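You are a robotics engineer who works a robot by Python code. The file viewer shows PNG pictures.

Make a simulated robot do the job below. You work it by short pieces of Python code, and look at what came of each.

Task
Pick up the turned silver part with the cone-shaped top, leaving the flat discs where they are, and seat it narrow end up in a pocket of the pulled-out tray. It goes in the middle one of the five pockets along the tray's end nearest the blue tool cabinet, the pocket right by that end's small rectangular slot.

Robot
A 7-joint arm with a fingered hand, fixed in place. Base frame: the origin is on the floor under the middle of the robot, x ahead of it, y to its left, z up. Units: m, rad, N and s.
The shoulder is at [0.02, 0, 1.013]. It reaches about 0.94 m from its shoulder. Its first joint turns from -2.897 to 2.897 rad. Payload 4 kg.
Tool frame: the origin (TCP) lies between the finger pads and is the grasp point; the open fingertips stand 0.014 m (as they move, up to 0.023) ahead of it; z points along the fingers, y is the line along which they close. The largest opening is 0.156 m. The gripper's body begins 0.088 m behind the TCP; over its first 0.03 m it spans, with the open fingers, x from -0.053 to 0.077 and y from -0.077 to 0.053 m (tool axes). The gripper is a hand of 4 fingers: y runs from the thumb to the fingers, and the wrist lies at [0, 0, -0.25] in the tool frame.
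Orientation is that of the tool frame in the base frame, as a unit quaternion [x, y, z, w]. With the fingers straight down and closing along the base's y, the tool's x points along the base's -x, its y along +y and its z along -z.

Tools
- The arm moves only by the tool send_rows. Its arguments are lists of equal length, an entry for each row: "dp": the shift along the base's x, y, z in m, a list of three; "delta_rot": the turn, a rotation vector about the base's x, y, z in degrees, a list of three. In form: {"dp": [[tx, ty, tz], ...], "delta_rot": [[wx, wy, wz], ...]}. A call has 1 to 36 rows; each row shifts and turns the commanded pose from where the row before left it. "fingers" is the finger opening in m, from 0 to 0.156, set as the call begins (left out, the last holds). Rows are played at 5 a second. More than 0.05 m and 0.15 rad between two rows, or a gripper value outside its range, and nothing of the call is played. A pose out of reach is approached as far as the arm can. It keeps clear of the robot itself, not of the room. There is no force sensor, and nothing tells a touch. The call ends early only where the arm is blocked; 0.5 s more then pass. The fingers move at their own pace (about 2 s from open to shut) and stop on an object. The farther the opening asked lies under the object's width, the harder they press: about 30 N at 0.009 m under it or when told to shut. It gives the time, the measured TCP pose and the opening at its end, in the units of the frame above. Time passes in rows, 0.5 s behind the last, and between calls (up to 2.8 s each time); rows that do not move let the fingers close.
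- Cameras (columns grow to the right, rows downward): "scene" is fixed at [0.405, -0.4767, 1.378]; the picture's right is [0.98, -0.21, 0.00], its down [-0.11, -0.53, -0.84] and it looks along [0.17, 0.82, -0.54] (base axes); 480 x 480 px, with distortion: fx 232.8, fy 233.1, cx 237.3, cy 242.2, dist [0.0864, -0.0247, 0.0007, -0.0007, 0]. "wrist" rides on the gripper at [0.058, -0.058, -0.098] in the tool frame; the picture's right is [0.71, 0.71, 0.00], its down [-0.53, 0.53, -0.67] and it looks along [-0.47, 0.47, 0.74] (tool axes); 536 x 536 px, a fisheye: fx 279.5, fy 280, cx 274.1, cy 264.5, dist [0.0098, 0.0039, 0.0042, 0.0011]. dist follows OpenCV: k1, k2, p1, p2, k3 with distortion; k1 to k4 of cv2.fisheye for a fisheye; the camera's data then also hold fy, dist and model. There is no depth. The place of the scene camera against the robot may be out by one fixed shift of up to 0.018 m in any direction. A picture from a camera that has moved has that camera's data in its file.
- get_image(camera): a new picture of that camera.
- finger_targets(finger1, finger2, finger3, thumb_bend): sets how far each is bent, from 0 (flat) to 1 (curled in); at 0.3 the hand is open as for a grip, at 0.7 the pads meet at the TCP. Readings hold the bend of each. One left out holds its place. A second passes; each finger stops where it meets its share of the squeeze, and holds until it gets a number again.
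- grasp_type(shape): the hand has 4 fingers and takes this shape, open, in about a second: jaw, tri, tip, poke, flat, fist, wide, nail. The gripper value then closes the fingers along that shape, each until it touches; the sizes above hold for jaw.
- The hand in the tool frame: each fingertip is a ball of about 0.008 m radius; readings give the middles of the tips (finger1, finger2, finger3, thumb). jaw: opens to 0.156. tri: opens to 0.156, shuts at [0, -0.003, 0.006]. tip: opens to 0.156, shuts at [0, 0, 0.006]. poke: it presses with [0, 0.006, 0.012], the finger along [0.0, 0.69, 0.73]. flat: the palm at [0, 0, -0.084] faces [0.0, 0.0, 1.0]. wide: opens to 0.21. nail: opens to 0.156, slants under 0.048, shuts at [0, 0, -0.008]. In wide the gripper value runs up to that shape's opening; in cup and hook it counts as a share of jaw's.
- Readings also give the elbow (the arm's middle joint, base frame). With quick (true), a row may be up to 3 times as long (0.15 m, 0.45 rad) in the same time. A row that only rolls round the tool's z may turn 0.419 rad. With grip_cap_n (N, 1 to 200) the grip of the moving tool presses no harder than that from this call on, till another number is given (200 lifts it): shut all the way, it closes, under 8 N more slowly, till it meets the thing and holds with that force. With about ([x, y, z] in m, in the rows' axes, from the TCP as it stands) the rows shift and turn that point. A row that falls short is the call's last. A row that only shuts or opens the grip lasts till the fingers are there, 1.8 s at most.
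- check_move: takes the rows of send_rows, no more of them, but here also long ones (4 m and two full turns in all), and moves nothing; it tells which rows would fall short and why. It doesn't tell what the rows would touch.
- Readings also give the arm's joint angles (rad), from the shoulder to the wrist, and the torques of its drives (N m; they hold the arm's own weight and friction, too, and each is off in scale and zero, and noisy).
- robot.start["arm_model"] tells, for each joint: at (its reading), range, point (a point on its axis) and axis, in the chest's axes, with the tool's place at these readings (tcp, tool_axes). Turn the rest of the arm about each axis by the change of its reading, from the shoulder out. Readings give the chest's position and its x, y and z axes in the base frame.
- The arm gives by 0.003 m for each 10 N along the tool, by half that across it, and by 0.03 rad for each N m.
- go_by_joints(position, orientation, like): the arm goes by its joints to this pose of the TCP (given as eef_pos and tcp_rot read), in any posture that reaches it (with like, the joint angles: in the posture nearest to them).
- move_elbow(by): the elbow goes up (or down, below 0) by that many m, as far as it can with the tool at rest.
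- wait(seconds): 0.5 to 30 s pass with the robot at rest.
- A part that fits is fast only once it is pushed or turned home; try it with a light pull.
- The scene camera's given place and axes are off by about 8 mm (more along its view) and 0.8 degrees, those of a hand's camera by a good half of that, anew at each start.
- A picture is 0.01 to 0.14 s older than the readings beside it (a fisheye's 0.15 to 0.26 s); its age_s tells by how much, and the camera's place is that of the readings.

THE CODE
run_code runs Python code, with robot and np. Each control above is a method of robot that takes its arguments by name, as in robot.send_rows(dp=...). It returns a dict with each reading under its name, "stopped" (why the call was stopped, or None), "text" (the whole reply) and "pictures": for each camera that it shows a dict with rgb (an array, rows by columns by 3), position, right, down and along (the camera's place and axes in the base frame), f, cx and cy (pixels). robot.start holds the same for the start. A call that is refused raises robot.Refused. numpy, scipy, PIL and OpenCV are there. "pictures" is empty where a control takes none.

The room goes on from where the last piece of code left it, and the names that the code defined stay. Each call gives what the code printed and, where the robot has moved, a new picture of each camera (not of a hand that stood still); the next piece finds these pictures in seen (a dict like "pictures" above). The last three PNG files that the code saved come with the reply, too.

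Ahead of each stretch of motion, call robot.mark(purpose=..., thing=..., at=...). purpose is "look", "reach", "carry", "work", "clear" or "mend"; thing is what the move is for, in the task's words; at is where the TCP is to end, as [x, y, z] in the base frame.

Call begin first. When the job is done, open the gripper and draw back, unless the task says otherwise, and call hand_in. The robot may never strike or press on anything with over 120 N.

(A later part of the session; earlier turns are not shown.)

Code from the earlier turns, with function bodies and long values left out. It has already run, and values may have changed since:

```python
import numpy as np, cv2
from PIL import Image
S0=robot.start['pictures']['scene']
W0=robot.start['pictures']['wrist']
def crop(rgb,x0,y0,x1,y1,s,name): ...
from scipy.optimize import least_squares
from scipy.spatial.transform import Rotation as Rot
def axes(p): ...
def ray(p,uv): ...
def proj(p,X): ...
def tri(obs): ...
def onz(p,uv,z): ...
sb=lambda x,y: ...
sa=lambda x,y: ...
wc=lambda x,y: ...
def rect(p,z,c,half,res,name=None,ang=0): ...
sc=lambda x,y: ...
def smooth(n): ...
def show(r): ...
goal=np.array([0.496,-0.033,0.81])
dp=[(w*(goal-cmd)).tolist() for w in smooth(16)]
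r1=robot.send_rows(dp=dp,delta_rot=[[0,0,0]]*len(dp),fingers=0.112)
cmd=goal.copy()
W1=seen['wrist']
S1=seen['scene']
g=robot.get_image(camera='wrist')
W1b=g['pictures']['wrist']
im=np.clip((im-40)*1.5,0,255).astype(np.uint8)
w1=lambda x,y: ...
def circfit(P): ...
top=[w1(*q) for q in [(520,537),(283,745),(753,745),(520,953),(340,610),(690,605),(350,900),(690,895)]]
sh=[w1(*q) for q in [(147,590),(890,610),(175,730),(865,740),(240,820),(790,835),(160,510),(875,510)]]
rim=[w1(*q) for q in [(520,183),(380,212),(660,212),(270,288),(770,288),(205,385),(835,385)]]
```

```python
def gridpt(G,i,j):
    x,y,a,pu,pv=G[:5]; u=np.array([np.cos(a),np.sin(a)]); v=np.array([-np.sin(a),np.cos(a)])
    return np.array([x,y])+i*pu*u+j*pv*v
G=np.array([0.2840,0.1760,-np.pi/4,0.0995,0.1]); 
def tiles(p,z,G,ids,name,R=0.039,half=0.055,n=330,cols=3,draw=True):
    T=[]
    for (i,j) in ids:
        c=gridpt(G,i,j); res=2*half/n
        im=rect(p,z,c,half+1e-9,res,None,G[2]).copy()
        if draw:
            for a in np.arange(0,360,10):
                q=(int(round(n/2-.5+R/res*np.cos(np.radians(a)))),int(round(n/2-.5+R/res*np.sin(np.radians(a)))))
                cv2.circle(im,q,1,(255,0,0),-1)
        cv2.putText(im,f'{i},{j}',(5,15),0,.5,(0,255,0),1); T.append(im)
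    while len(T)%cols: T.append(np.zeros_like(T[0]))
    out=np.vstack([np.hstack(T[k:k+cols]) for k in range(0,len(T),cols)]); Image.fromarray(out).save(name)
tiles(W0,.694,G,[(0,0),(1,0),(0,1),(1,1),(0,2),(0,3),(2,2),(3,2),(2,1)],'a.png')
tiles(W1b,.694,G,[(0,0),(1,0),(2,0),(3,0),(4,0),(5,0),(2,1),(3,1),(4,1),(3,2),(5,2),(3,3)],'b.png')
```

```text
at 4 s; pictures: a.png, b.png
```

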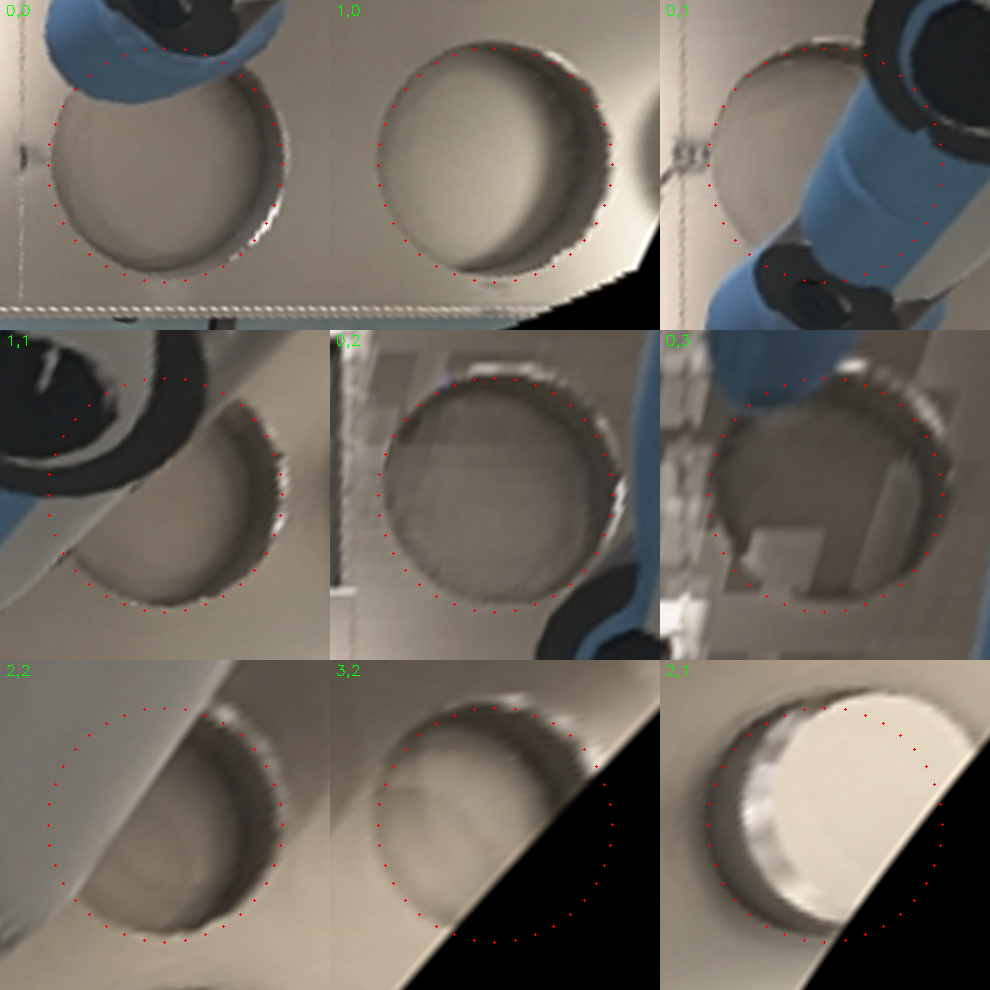

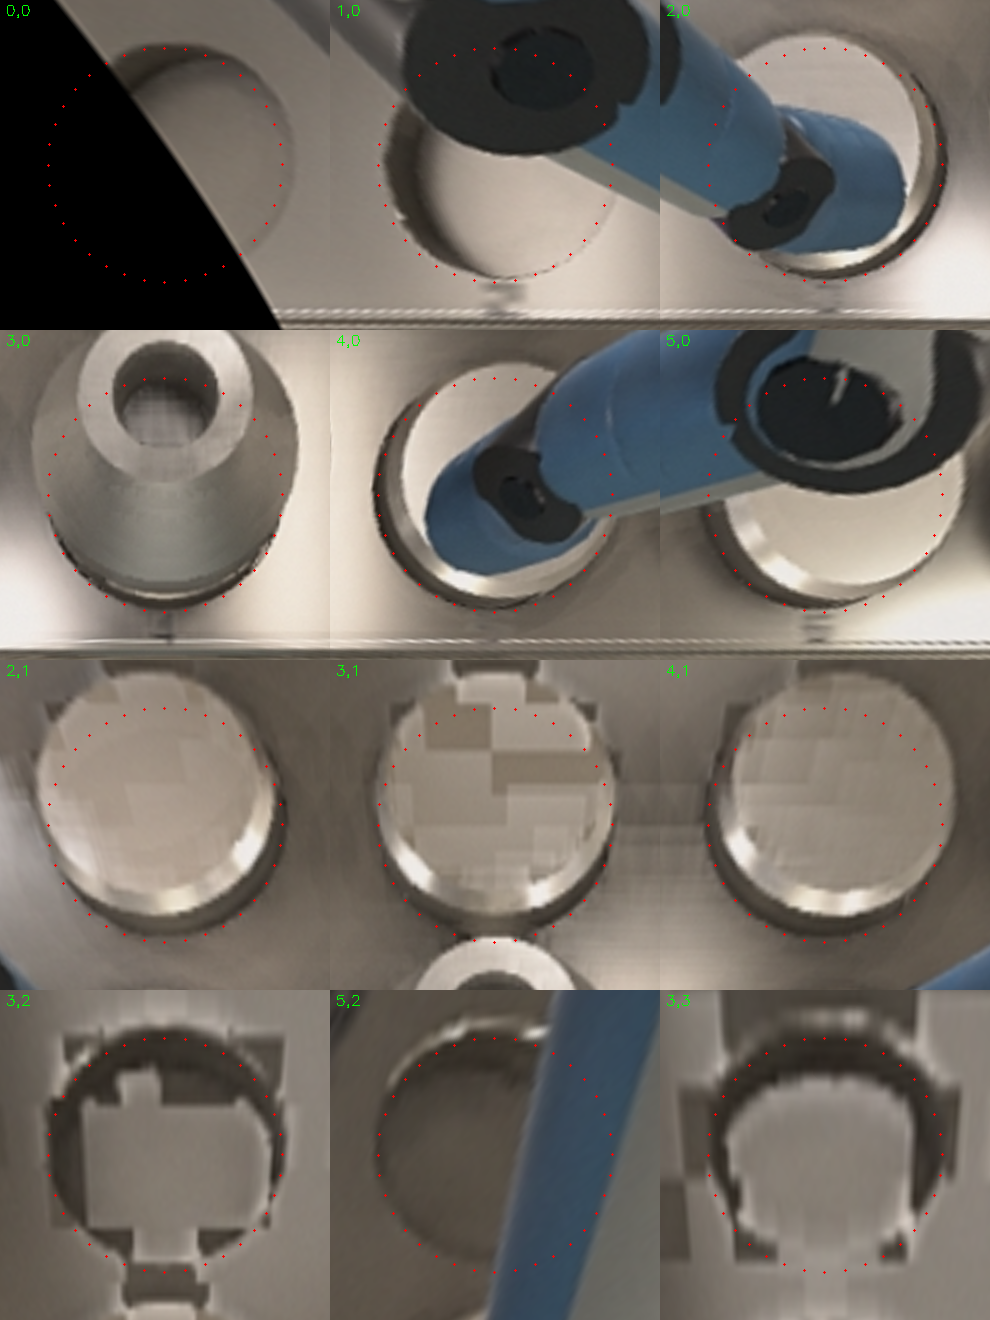

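```python
def tipsw(r):
    R=Rot.from_quat(r['tcp_rot']).as_matrix(); return np.array(r['eef_pos'])+np.array(r['fingertips'])@R.T
def ballpts(p,c,rad):
    d=c-p['position']; D=np.linalg.norm(d); d/=D; a=np.cross(d,[0,0,1.]); a/=np.linalg.norm(a); b=np.cross(d,a)
    t=np.radians(np.arange(0,360,15)); return proj(p,c+rad*(np.outer(np.cos(t),a)+np.outer(np.sin(t),b)))
def overlay(p,ptsets,box,s,name):
    x0,y0,x1,y1=box
    im=np.array(Image.fromarray(p['rgb'][y0:y1,x0:x1]).resize(((x1-x0)*s,(y1-y0)*s),Image.BICUBIC))
    cols=[(255,0,0),(0,255,0),(255,255,0),(0,255,255),(255,0,255)]
    for k,P in enumerate(ptsets):
        for q in P: cv2.circle(im,(int(round((q[0]-x0+.5)*s-.5)),int(round((q[1]-y0+.5)*s-.5))),1,cols[k%5],-1)
    Image.fromarray(im).save(name)
overlay(W1b,[ballpts(W1b,c,.008) for c in tipsw(r1)],(110,110,440,360),4,'a.png')
overlay(W0,[ballpts(W0,c,.008) for c in tipsw(robot.start)],(60,80,490,360),3,'b.png')
overlay(S1,[ballpts(S1,c,.008) for c in tipsw(r1)],(190,290,290,370),10,'c.png')
```

```text
at 4 s; pictures: a.png, b.png, c.png
```

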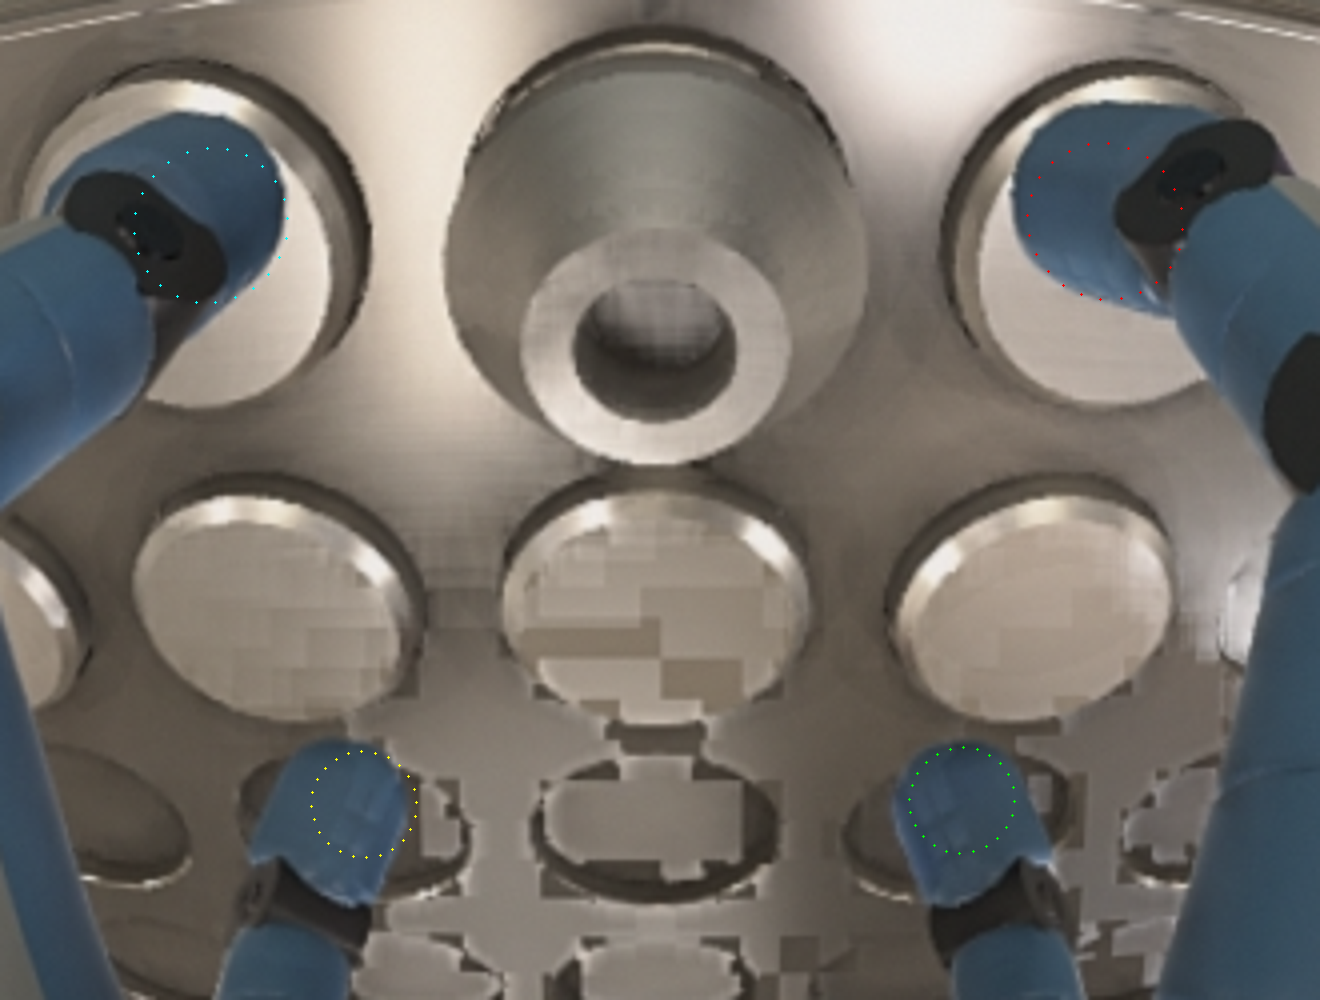

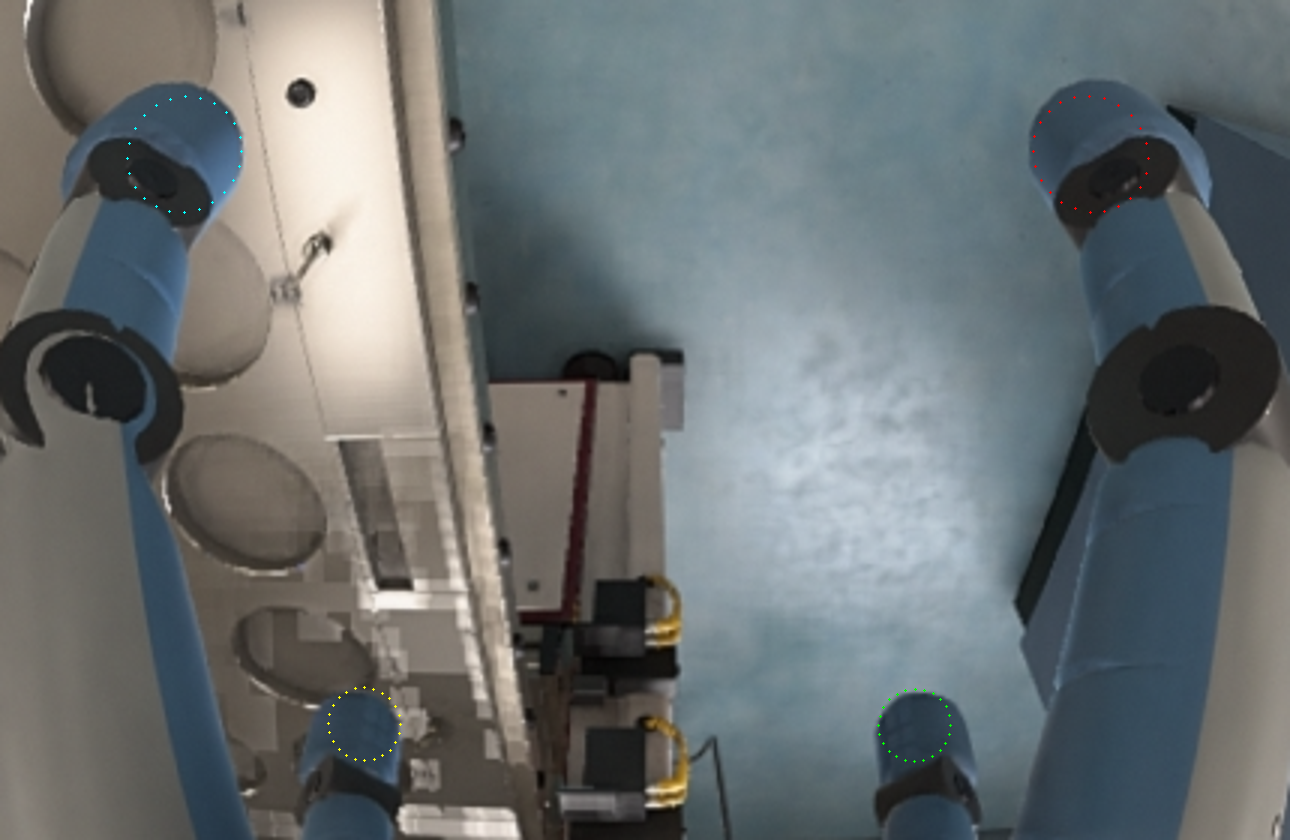

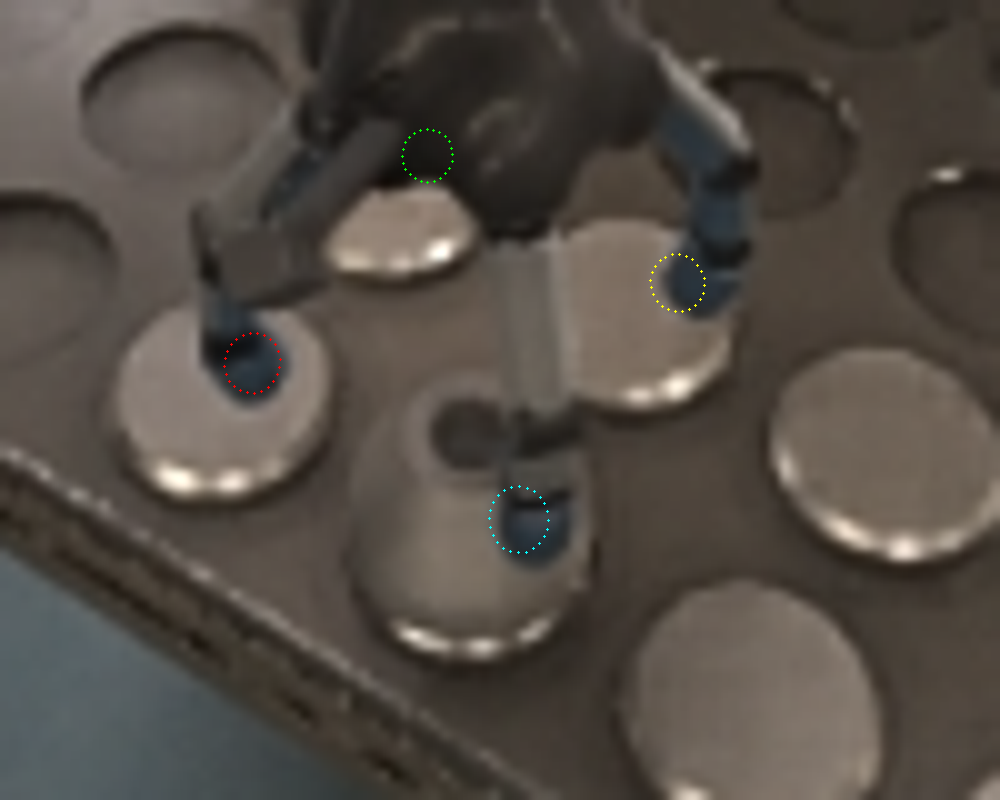

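```python
goal=np.array([0.4953,-0.0336,0.7165])
dp=[(w*(goal-cmd)).tolist() for w in smooth(8)]
r2=robot.send_rows(dp=dp,delta_rot=[[0,0,0]]*len(dp),fingers=0.098)
cmd=goal.copy(); show(r2)
W2=robot.get_image(camera='wrist')['pictures']['wrist']
crop(W2['rgb'],110,110,440,400,3,'a.png')
```

```text
stopped None
t 5.8
eef_pos [0.496, -0.0348, 0.7181]
tcp_rot [-0.001, 1.0, 0.001, 0.0]
gripper_width 0.0975
bend [0.45, 0.45, 0.45, 0.45]
fingertips [[0.056, 0.0001, 0.0063], [-0.0002, 0.0559, 0.0053], [-0.0565, -0.0005, 0.0064], [0.0002, -0.0571, 0.0064]]
joint angles [-0.099, 0.693, -0.206, 1.84, 0.225, 0.63, -1.813]
joint torques [0.31, -17.54, -0.93, -4.8, 0.09, -0.04, 0.0]
at 6 s; pictures: scene, wrist, a.png
```

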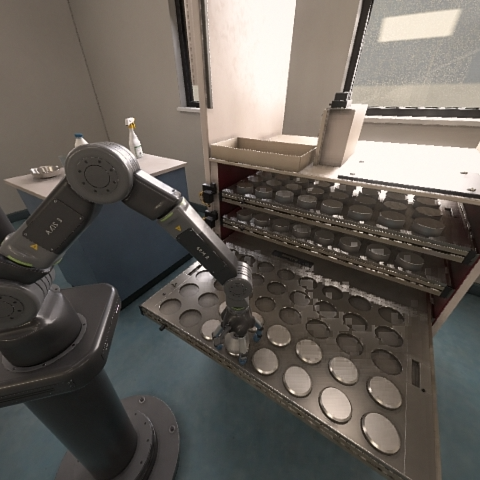

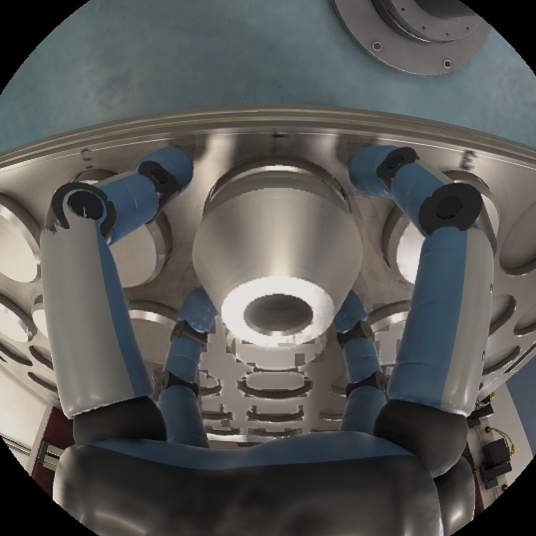

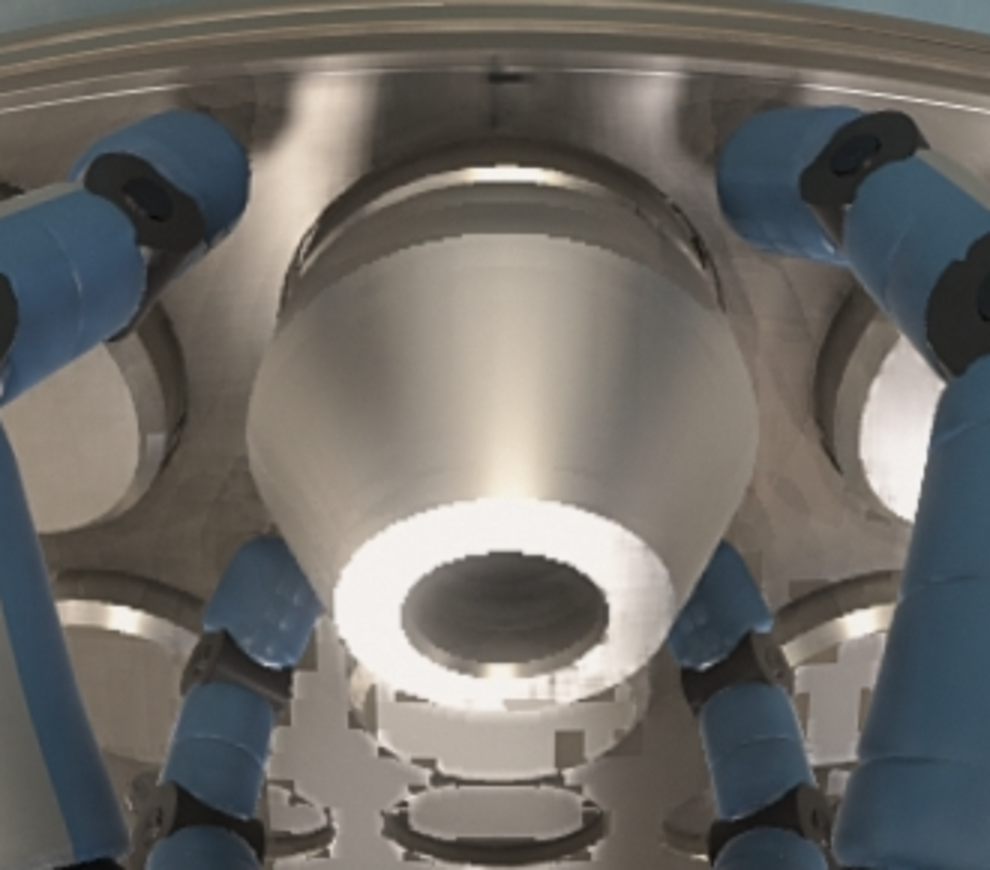

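```python
w2=lambda x,y:(110+(x+.5)/3-.5,110+(y+.5)/3-.5)
top2=[w2(*q) for q in [(505,497),(334,606),(675,606),(505,712),(380,530),(625,530),(385,682),(625,682)]]
sh2=[w2(*q) for q in [(500,233),(400,246),(600,246),(320,290),(680,287),(247,430),(758,425),(262,358),(742,355)]]
rim2=[w2(*q) for q in [(500,138),(400,160),(600,160),(318,225),(682,222),(288,280),(715,275)]]
print({k:v for k,v in W2.items() if k!='rgb'})
def fit2(sets):
    def res(x):
        out=[]
        for p,pts in sets:
            P=onz(p,pts,x[2]); out+=list(np.linalg.norm(P[:,:2]-x[:2],axis=1)-x[3])
        return np.array(out)*1000
    s=least_squares(res,[.495,-.034,.72,.035]); return s.x.round(4),np.std(s.fun).round(2)
print('top',fit2([(W1,top),(W2,top2)]))
print('sh',fit2([(W1,sh),(W2,sh2)]))
print('rim',fit2([(W1,rim),(W2,rim2)]))
for z in (.72,.725,.73): print(z,circfit(onz(W2,sh2,z)))
def circ(c,z,r,step=6):
    t=np.radians(np.arange(0,360,step)); return np.c_[c[0]+r*np.cos(t),c[1]+r*np.sin(t),np.full(len(t),z)]
overlay(W2,[ballpts(W2,c,.008) for c in tipsw(r2)]+[np.vstack([proj(W2,circ((.495,-.034),z,r)) for z,r in((.712,.0375),(.694,.039))])],(110,110,440,400),4,'a.png')
```

```text
{'position': array([ 0.4361, -0.0918,  0.8159]), 'right': array([-7.074e-01,  7.068e-01, -1.000e-04]), 'down': array([0.5248, 0.5254, 0.6698]), 'along': array([ 0.4734,  0.4738, -0.7425]), 'f': 279.5, 'cx': 274.1, 'cy': 264.5, 'fy': 280.0, 'dist': array([0.0098, 0.0039, 0.0042, 0.0011]), 'model': 'fisheye', 'age_s': 0.172}
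top (array([ 0.4952, -0.0328,  0.7526,  0.0215]), np.float64(1.09))
sh (array([ 0.4951, -0.0332,  0.7246,  0.0382]), np.float64(1.08))
rim (array([ 0.4928, -0.0349,  0.6989,  0.0378]), np.float64(0.92))
0.72 (array([ 0.49660549, -0.02926013]), np.float64(0.039941606093258794), np.float64(0.0001732846305616288))
0.725 (array([ 0.49345088, -0.03252081]), np.float64(0.03785914487880591), np.float64(0.0001642499782904508))
0.73 (array([ 0.49029626, -0.03578149]), np.float64(0.03577668366434603), np.float64(0.00015521532601924212))
at 6 s; pictures: a.png
```

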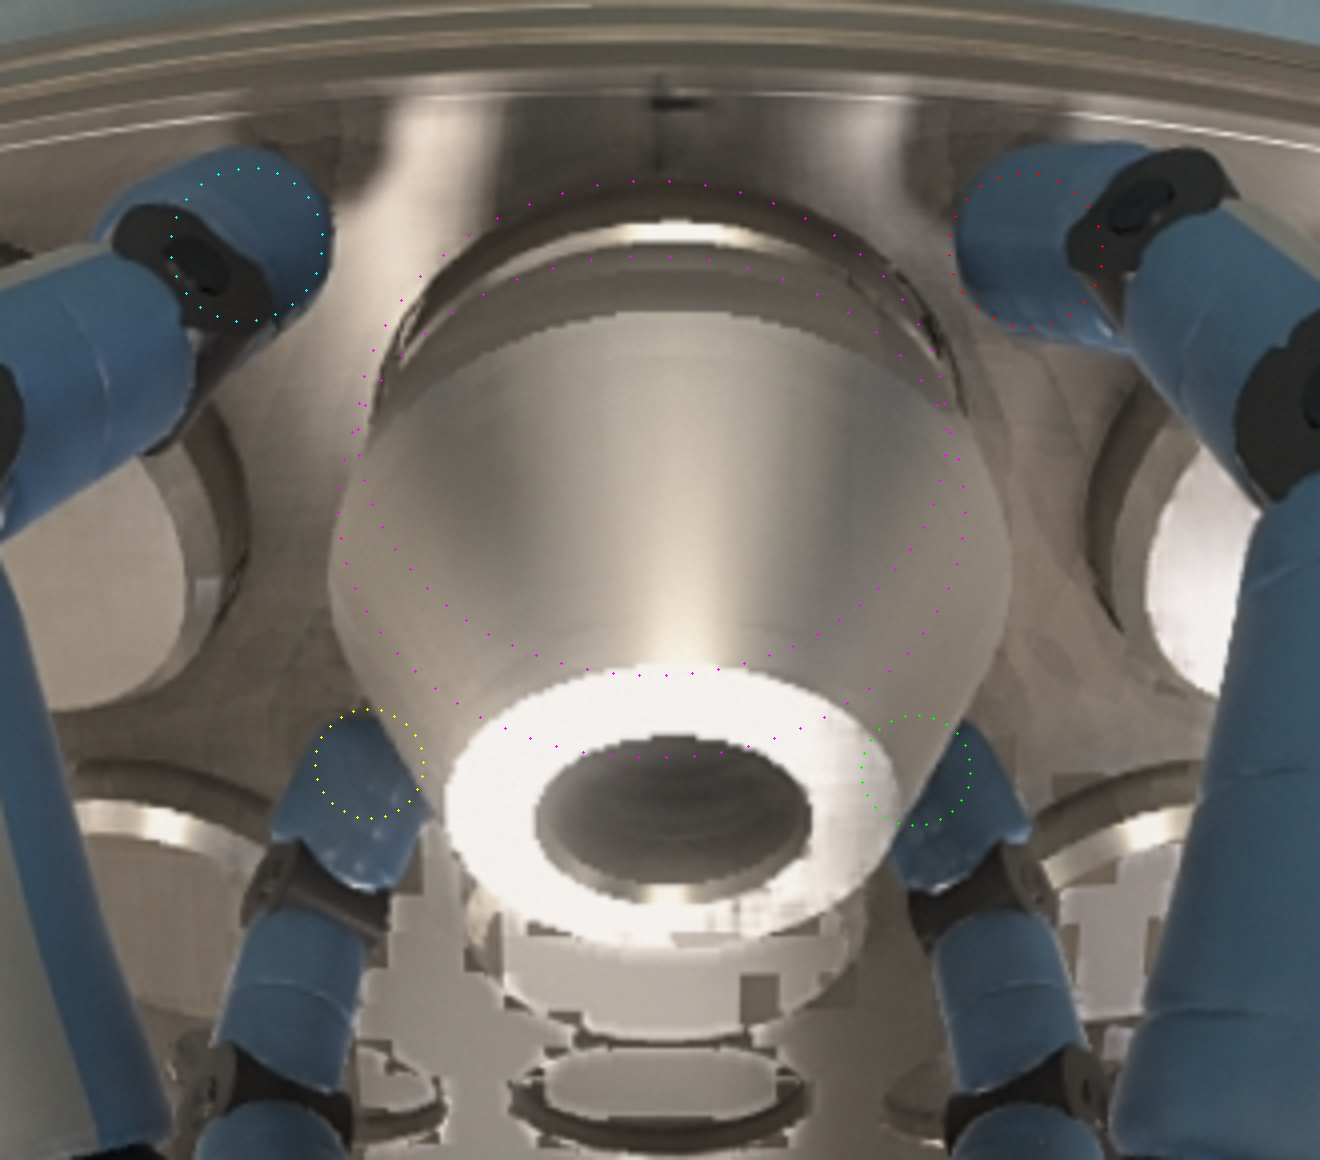

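```python
d=np.array([-0.0014,0.0014,-0.0005])
dp=[d.tolist()]+[[0,0,0]]*4
r3=robot.send_rows(dp=dp,delta_rot=[[0,0,0]]*len(dp),fingers=0.058)
cmd=cmd+d; show(r3); print(cmd)
W3=robot.get_image(camera='wrist')['pictures']['wrist']; print(W3['position'])
crop(W3['rgb'],110,110,440,400,3,'a.png')
```

```text
stopped None
t 6.8
eef_pos [0.4946, -0.0325, 0.7162]
tcp_rot [-0.001, 1.0, 0.0, 0.0]
gripper_width 0.0706
bend [0.52, 0.53, 0.53, 0.52]
fingertips [[0.0431, -0.0001, 0.0061], [0.0007, 0.0426, 0.0061], [-0.0417, -0.0001, 0.0046], [0.0005, -0.042, 0.005]]
joint angles [-0.101, 0.695, -0.204, 1.843, 0.225, 0.627, -1.813]
joint torques [0.08, -18.59, -1.27, -5.23, 0.04, -0.22, 0.04]
[ 0.4939 -0.0322  0.716 ]
[ 0.4351 -0.0914  0.8161]
at 7 s; pictures: scene, wrist, a.png
```

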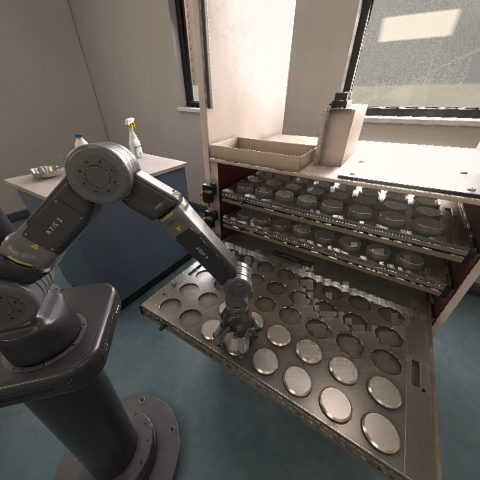

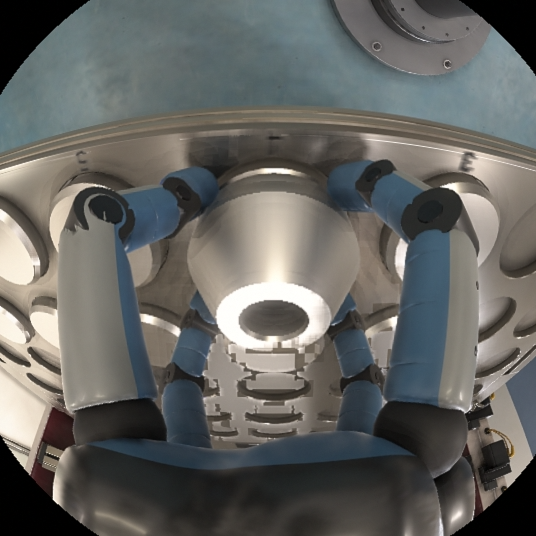

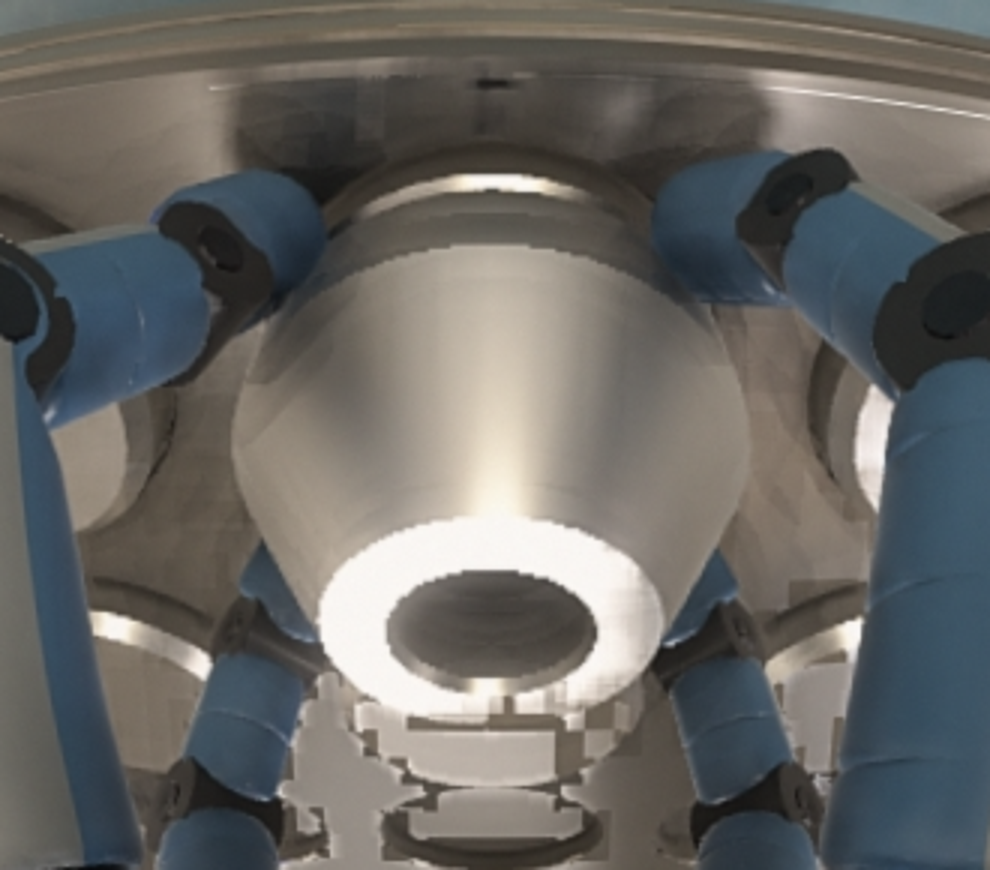

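```python
robot.mark(purpose='carry',thing='turned silver part with the cone-shaped top',at=[0.424,0.318,0.716])
grasp_cmd=cmd.copy()
dz=[0.002,0.005,0.008,0.011,0.013,0.011,0.006]
dp=[[0,0,z] for z in dz]
r4=robot.send_rows(dp=dp,delta_rot=[[0,0,0]]*len(dp))
cmd=cmd+np.sum(dp,0); show(r4); print(cmd)
W4=robot.get_image(camera='wrist')['pictures']['wrist']; print(W4['position'])
crop(W4['rgb'],110,110,440,400,3,'a.png')
S4=robot.get_image(camera='scene')['pictures']['scene']
crop(S4['rgb'],190,280,290,380,9,'b.png')
```

```text
stopped None
t 8.7
eef_pos [0.4929, -0.0321, 0.774]
tcp_rot [-0.001, 1.0, 0.001, 0.0]
gripper_width 0.0707
bend [0.52, 0.53, 0.54, 0.52]
fingertips [[0.0431, -0.0001, 0.0061], [-0.0001, 0.0418, 0.0053], [-0.0417, -0.0001, 0.0046], [0.0005, -0.042, 0.005]]
joint angles [-0.147, 0.569, -0.258, 1.861, 0.208, 0.737, -1.799]
joint torques [-0.22, -19.2, -1.84, -6.87, -0.06, 0.13, 0.05]
[ 0.4939 -0.0322  0.772 ]
[ 0.4329 -0.0907  0.8703]
at 9 s; pictures: scene, wrist, a.png, b.png
```

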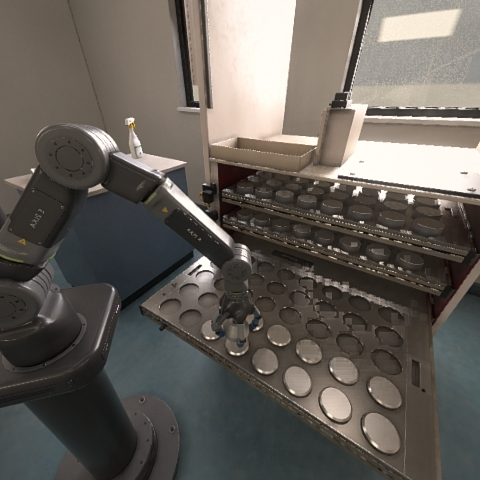

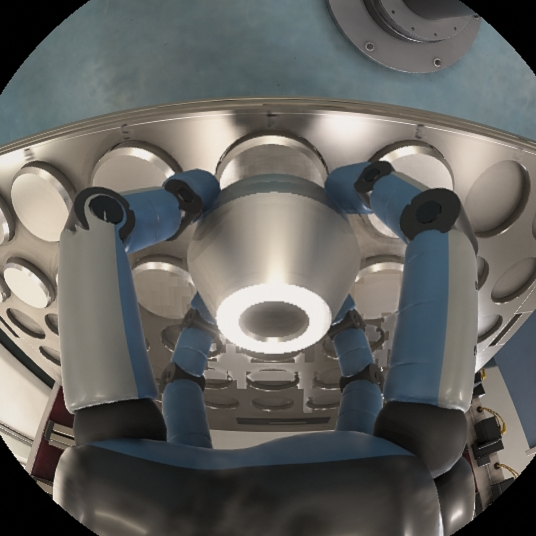

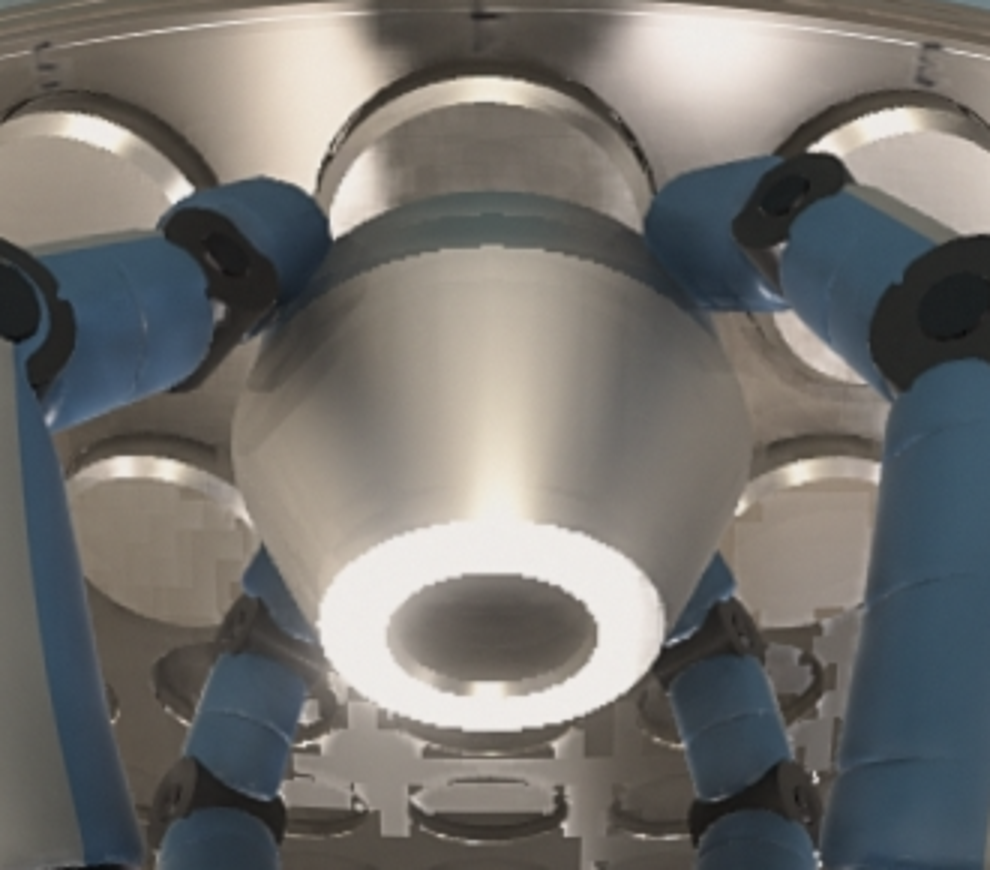

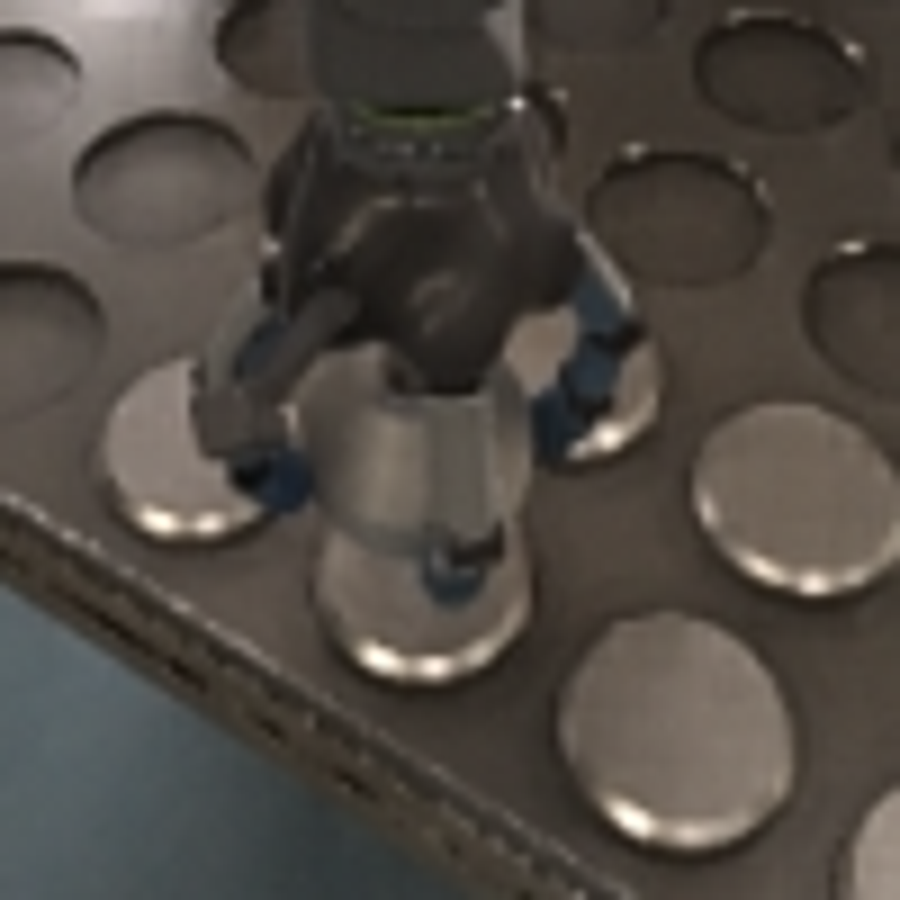

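```python
def avg(cam,n=6):
    ps=[robot.get_image(camera=cam)['pictures'][cam] for _ in range(n)]
    p=dict(ps[0]); p['rgb']=np.mean([q['rgb'] for q in ps],0).round().astype(np.uint8); return p
W4=avg('wrist')
def zoom(p,box,s,name,gain=1,off=0):
    x0,y0,x1,y1=box; im=np.clip((p['rgb'][y0:y1,x0:x1].astype(float)-off)*gain,0,255).astype(np.uint8)
    Image.fromarray(im).resize(((x1-x0)*s,(y1-y0)*s),Image.BICUBIC).save(name)
zoom(W4,(190,115,360,225),8,'a.png',1.4,20)
zoom(W0,(0,45,145,160),9,'b.png',1.5,40)
zoom(W4,(440,140,536,250),10,'c.png',1.5,40)
```

```text
at 9 s; pictures: a.png, b.png, c.png
```

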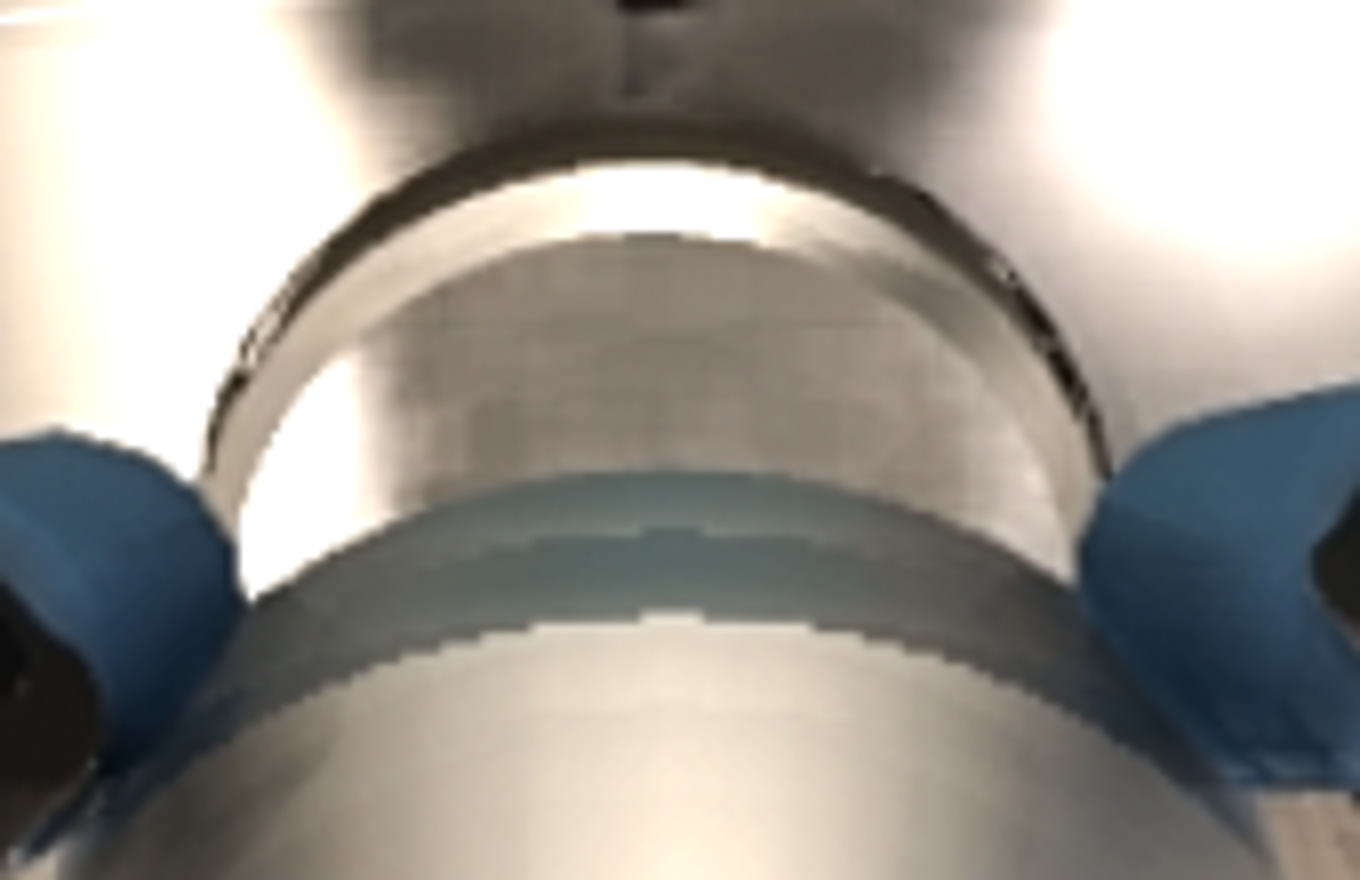

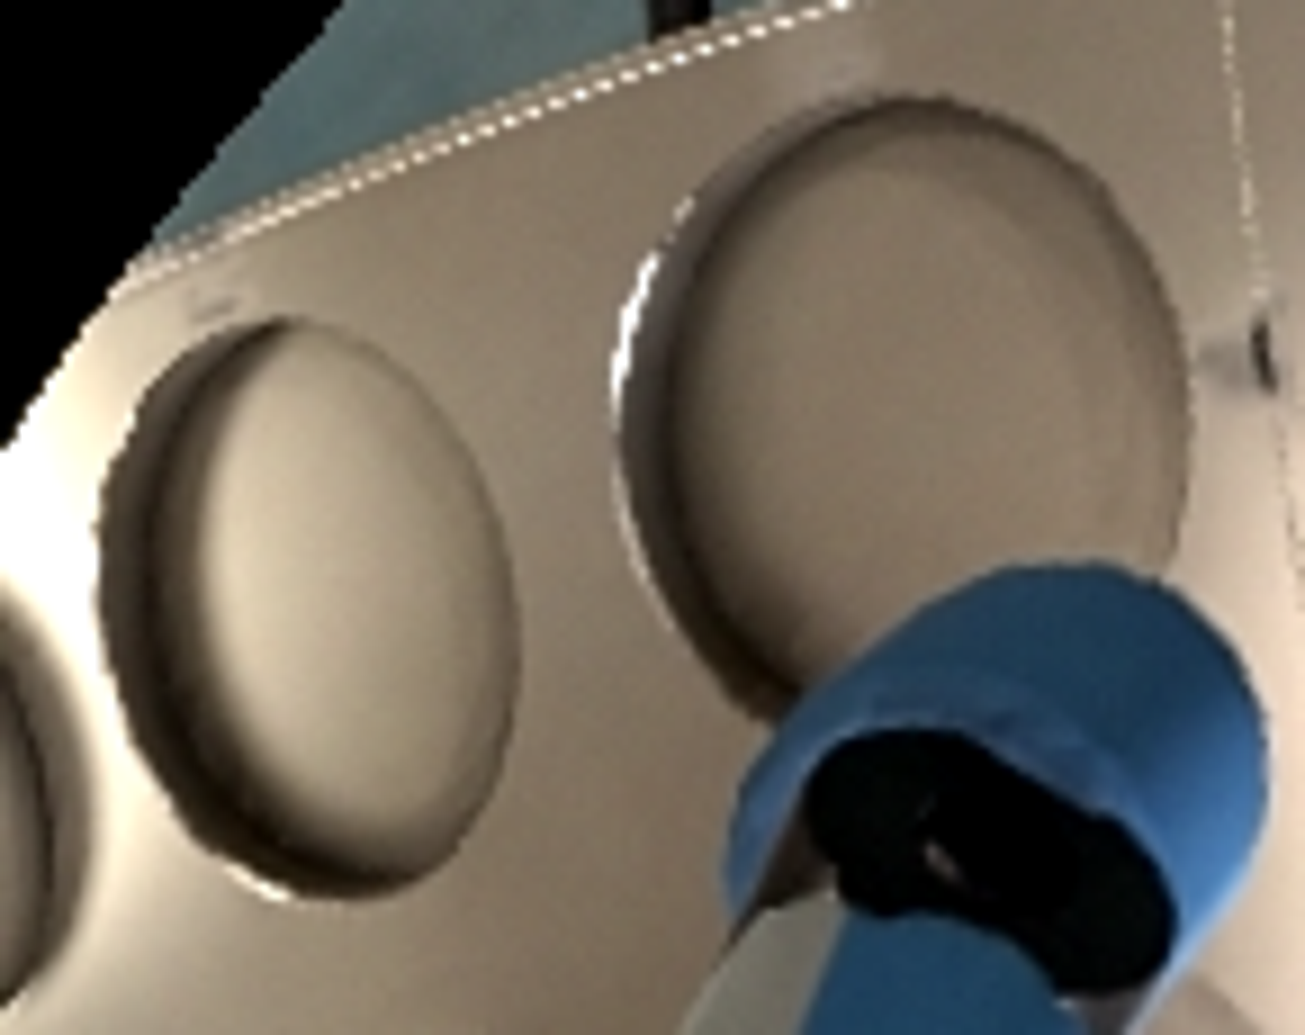

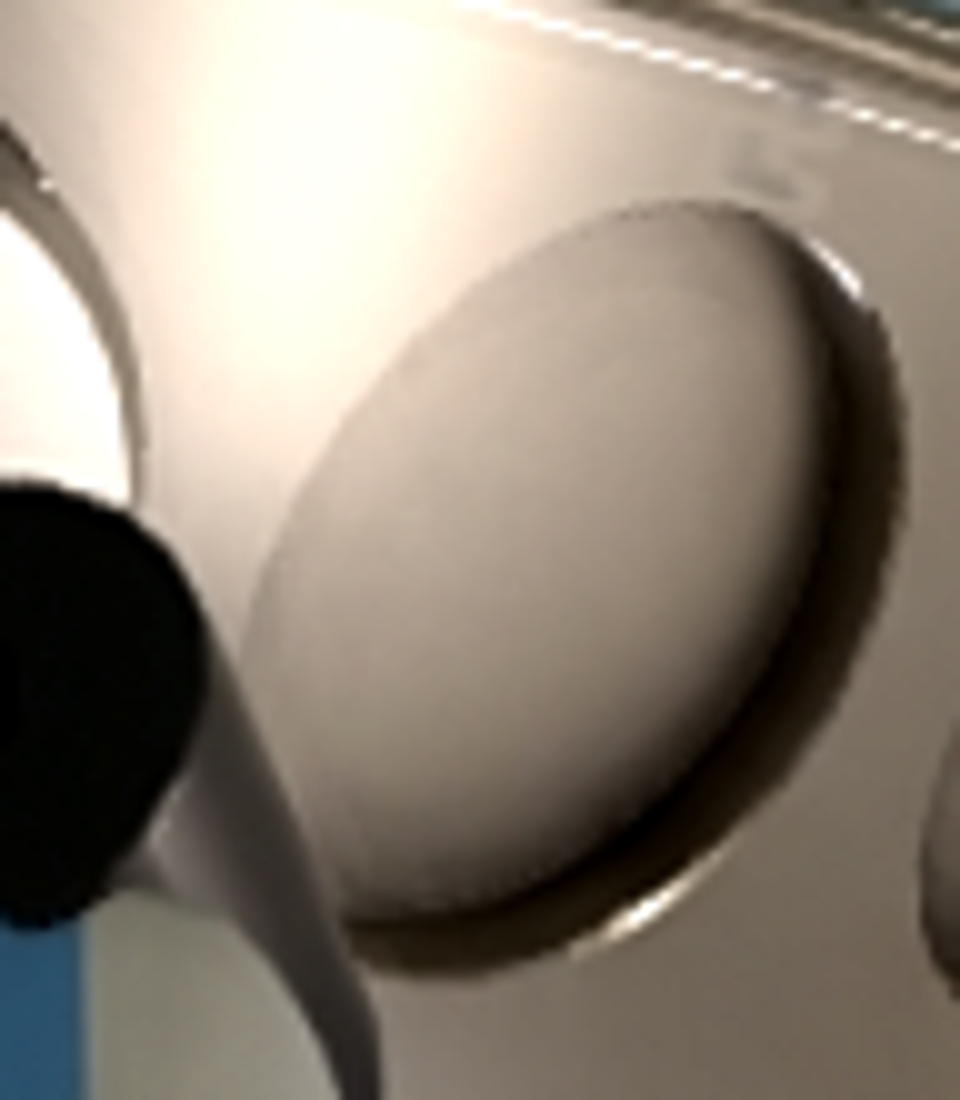

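```python
def zz(box,s): return lambda x,y:(box[0]+(x+.5)/s-.5,box[1]+(y+.5)/s-.5)
za=zz((190,115),8); zb=zz((0,45),9); zc=zz((440,140),10)
def depthfit(p,rimp,floorp,z0=.693):
    c,r,e=circfit(onz(p,rimp,z0))
    f=lambda x:(np.linalg.norm(onz(p,floorp,x[0])[:,:2]-c,axis=1)-r)*1000
    s=least_squares(f,[.68]); return c.round(4),round(r,4),round(e,5),'depth',round(z0-s.x[0],4),s.fun.round(1)
rim10_0=[zb(*q) for q in [(100,570),(135,410),(200,345),(290,316),(400,360),(490,490),(520,650),(490,800),(420,880),(340,900),(220,862),(130,740)]]
fl10_0=[zb(*q) for q in [(155,570),(172,440),(165,680),(215,790)]]
print(depthfit(W0,rim10_0,fl10_0))
rim00_0=[zb(*q) for q in [(613,400),(650,250),(760,140),(910,95),(1080,165),(1170,300),(1192,420),(1175,550),(640,570),(730,690)]]
fl00_0=[zb(*q) for q in [(675,400),(700,280),(690,550)]]
print(depthfit(W0,rim00_0,fl00_0))
rim10_4=[zc(*q) for q in [(690,200),(560,238),(420,335),(300,490),(245,650),(450,982),(600,945),(760,805),(870,620),(907,450),(870,305),(790,230)]]
fl10_4=[zc(*q) for q in [(838,430),(800,620),(700,770),(560,885)]]
print(depthfit(W4,rim10_4,fl10_4))
# disc below
dtop=[za(*q) for q in [(660,235),(500,262),(380,325),(290,410),(243,510),(820,255),(940,320),(1020,410),(1065,520)]]
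dout=[za(*q) for q in [(660,160),(500,187),(380,245),(290,330),(225,440),(820,185),(940,250),(1030,340),(1095,460)]]
drim=[za(*q) for q in [(660,115),(500,140),(380,200),(280,290),(212,420),(820,140),(930,200),(1030,295),(1105,440)]]
for z in (.693,.697,.70,.703,.706): 
    print(z,[ (c.round(4),round(r,4)) for c,r,e in [circfit(onz(W4,P,z)) for P in (dtop,dout,drim)]])
# part in hand
pb=[za(*q) for q in [(660,470),(500,487),(380,525),(260,597),(820,485),(940,520),(1070,588)]]
pm=[za(*q) for q in [(670,530),(500,552),(820,548)]]
ps=[za(*q) for q in [(670,615),(500,635),(380,670),(250,730),(150,800),(820,628),(940,662),(1070,718),(1200,800)]]+[w2(*q) for q in [(232,445),(751,450),(245,375),(738,375)]]
pt=[w2(*q) for q in [(492,519),(318,630),(666,630),(492,731),(370,550),(615,550),(370,703),(615,703)]]
Wn=dict(W4); Wn['position']=np.array([-.058,-.058,.098])
for nm,P,zs in (('bottom',pb,(-.02,-.015,-.01,-.005)),('shoulder',ps,(.005,.008,.01,.012,.015)),('top',pt,(.035,.038,.04,.042))):
    for z in zs:
        c,r,e=circfit(onz(Wn,P,z)); print(nm,z,c.round(4),round(r,4),round(e,5))
```

```text
(array([0.3562, 0.1068]), np.float64(0.0394), np.float64(0.00047), 'depth', np.float64(0.0102), array([-1.7, -0.9,  0.4,  1.9]))
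(array([0.287, 0.176]), np.float64(0.0396), np.float64(0.00039), 'depth', np.float64(0.0119), array([-0.7, -0.7,  1.2]))
(array([0.355 , 0.1083]), np.float64(0.0398), np.float64(0.00051), 'depth', np.float64(0.0089), array([-1.2,  0. ,  0.1,  0.8]))
0.693 [(array([ 0.5005, -0.0263]), np.float64(0.038)), (array([ 0.4976, -0.0291]), np.float64(0.04)), (array([ 0.4952, -0.0317]), np.float64(0.0402))]
0.697 [(array([ 0.499 , -0.0278]), np.float64(0.0371)), (array([ 0.4962, -0.0305]), np.float64(0.0391)), (array([ 0.4938, -0.0331]), np.float64(0.0393))]
0.7 [(array([ 0.4978, -0.0288]), np.float64(0.0365)), (array([ 0.4951, -0.0315]), np.float64(0.0384)), (array([ 0.4927, -0.0341]), np.float64(0.0386))]
0.703 [(array([ 0.4967, -0.0299]), np.float64(0.0359)), (array([ 0.494 , -0.0326]), np.float64(0.0377)), (array([ 0.4917, -0.0351]), np.float64(0.0379))]
0.706 [(array([ 0.4955, -0.031 ]), np.float64(0.0352)), (array([ 0.4929, -0.0336]), np.float64(0.0371)), (array([ 0.4906, -0.0361]), np.float64(0.0372))]
bottom -0.02 [0.0081 0.007 ] 0.0417 8e-05
bottom -0.015 [0.0053 0.0043] 0.0399 7e-05
bottom -0.01 [0.0025 0.0015] 0.0381 7e-05
bottom -0.005 [-0.0003 -0.0012] 0.0364 7e-05
shoulder 0.005 [0.0045 0.0038] 0.0401 0.00018
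shoulder 0.008 [0.0025 0.0018] 0.0388 0.00018
shoulder 0.01 [0.0012 0.0005] 0.038 0.00017
shoulder 0.012 [-0.0002 -0.0008] 0.0371 0.00017
shoulder 0.015 [-0.0022 -0.0028] 0.0358 0.00016
top 0.035 [0.0042 0.0037] 0.0226 0.00026
top 0.038 [0.0013 0.0008] 0.0215 0.00025
top 0.04 [-0.0007 -0.0012] 0.0208 0.00024
top 0.042 [-0.0027 -0.0031] 0.0201 0.00023
at 9 s; pictures: none, as the robot has not moved
```

```python
robot.mark(purpose='mend',thing='turned silver part with the cone-shaped top',at=[0.494,-0.032,0.729])
dz=[-0.007,-0.013,-0.014,-0.011,-0.007,-0.0035,-0.0015]
dp=[[0,0,z] for z in dz]
r5=robot.send_rows(dp=dp,delta_rot=[[0,0,0]]*len(dp))
cmd=cmd+np.sum(dp,0); show(r5); print(cmd)
W5=avg('wrist',3); print(W5['position'])
crop(W5['rgb'],110,110,440,400,3,'a.png')
```

```text
stopped None
t 10.5
eef_pos [0.4939, -0.0332, 0.7165]
tcp_rot [-0.001, 1.0, 0.001, 0.001]
gripper_width 0.0707
bend [0.52, 0.53, 0.54, 0.52]
fingertips [[0.0431, -0.0001, 0.0061], [-0.0001, 0.0418, 0.0053], [-0.0417, -0.0001, 0.0046], [0.0005, -0.042, 0.005]]
joint angles [-0.106, 0.691, -0.213, 1.848, 0.236, 0.623, -1.822]
joint torques [0.71, -17.58, -1.24, -5.21, -0.01, 0.09, -0.01]
[ 0.4939 -0.0322  0.715 ]
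[ 0.4355 -0.0922  0.8146]
at 11 s; pictures: scene, wrist, a.png
```

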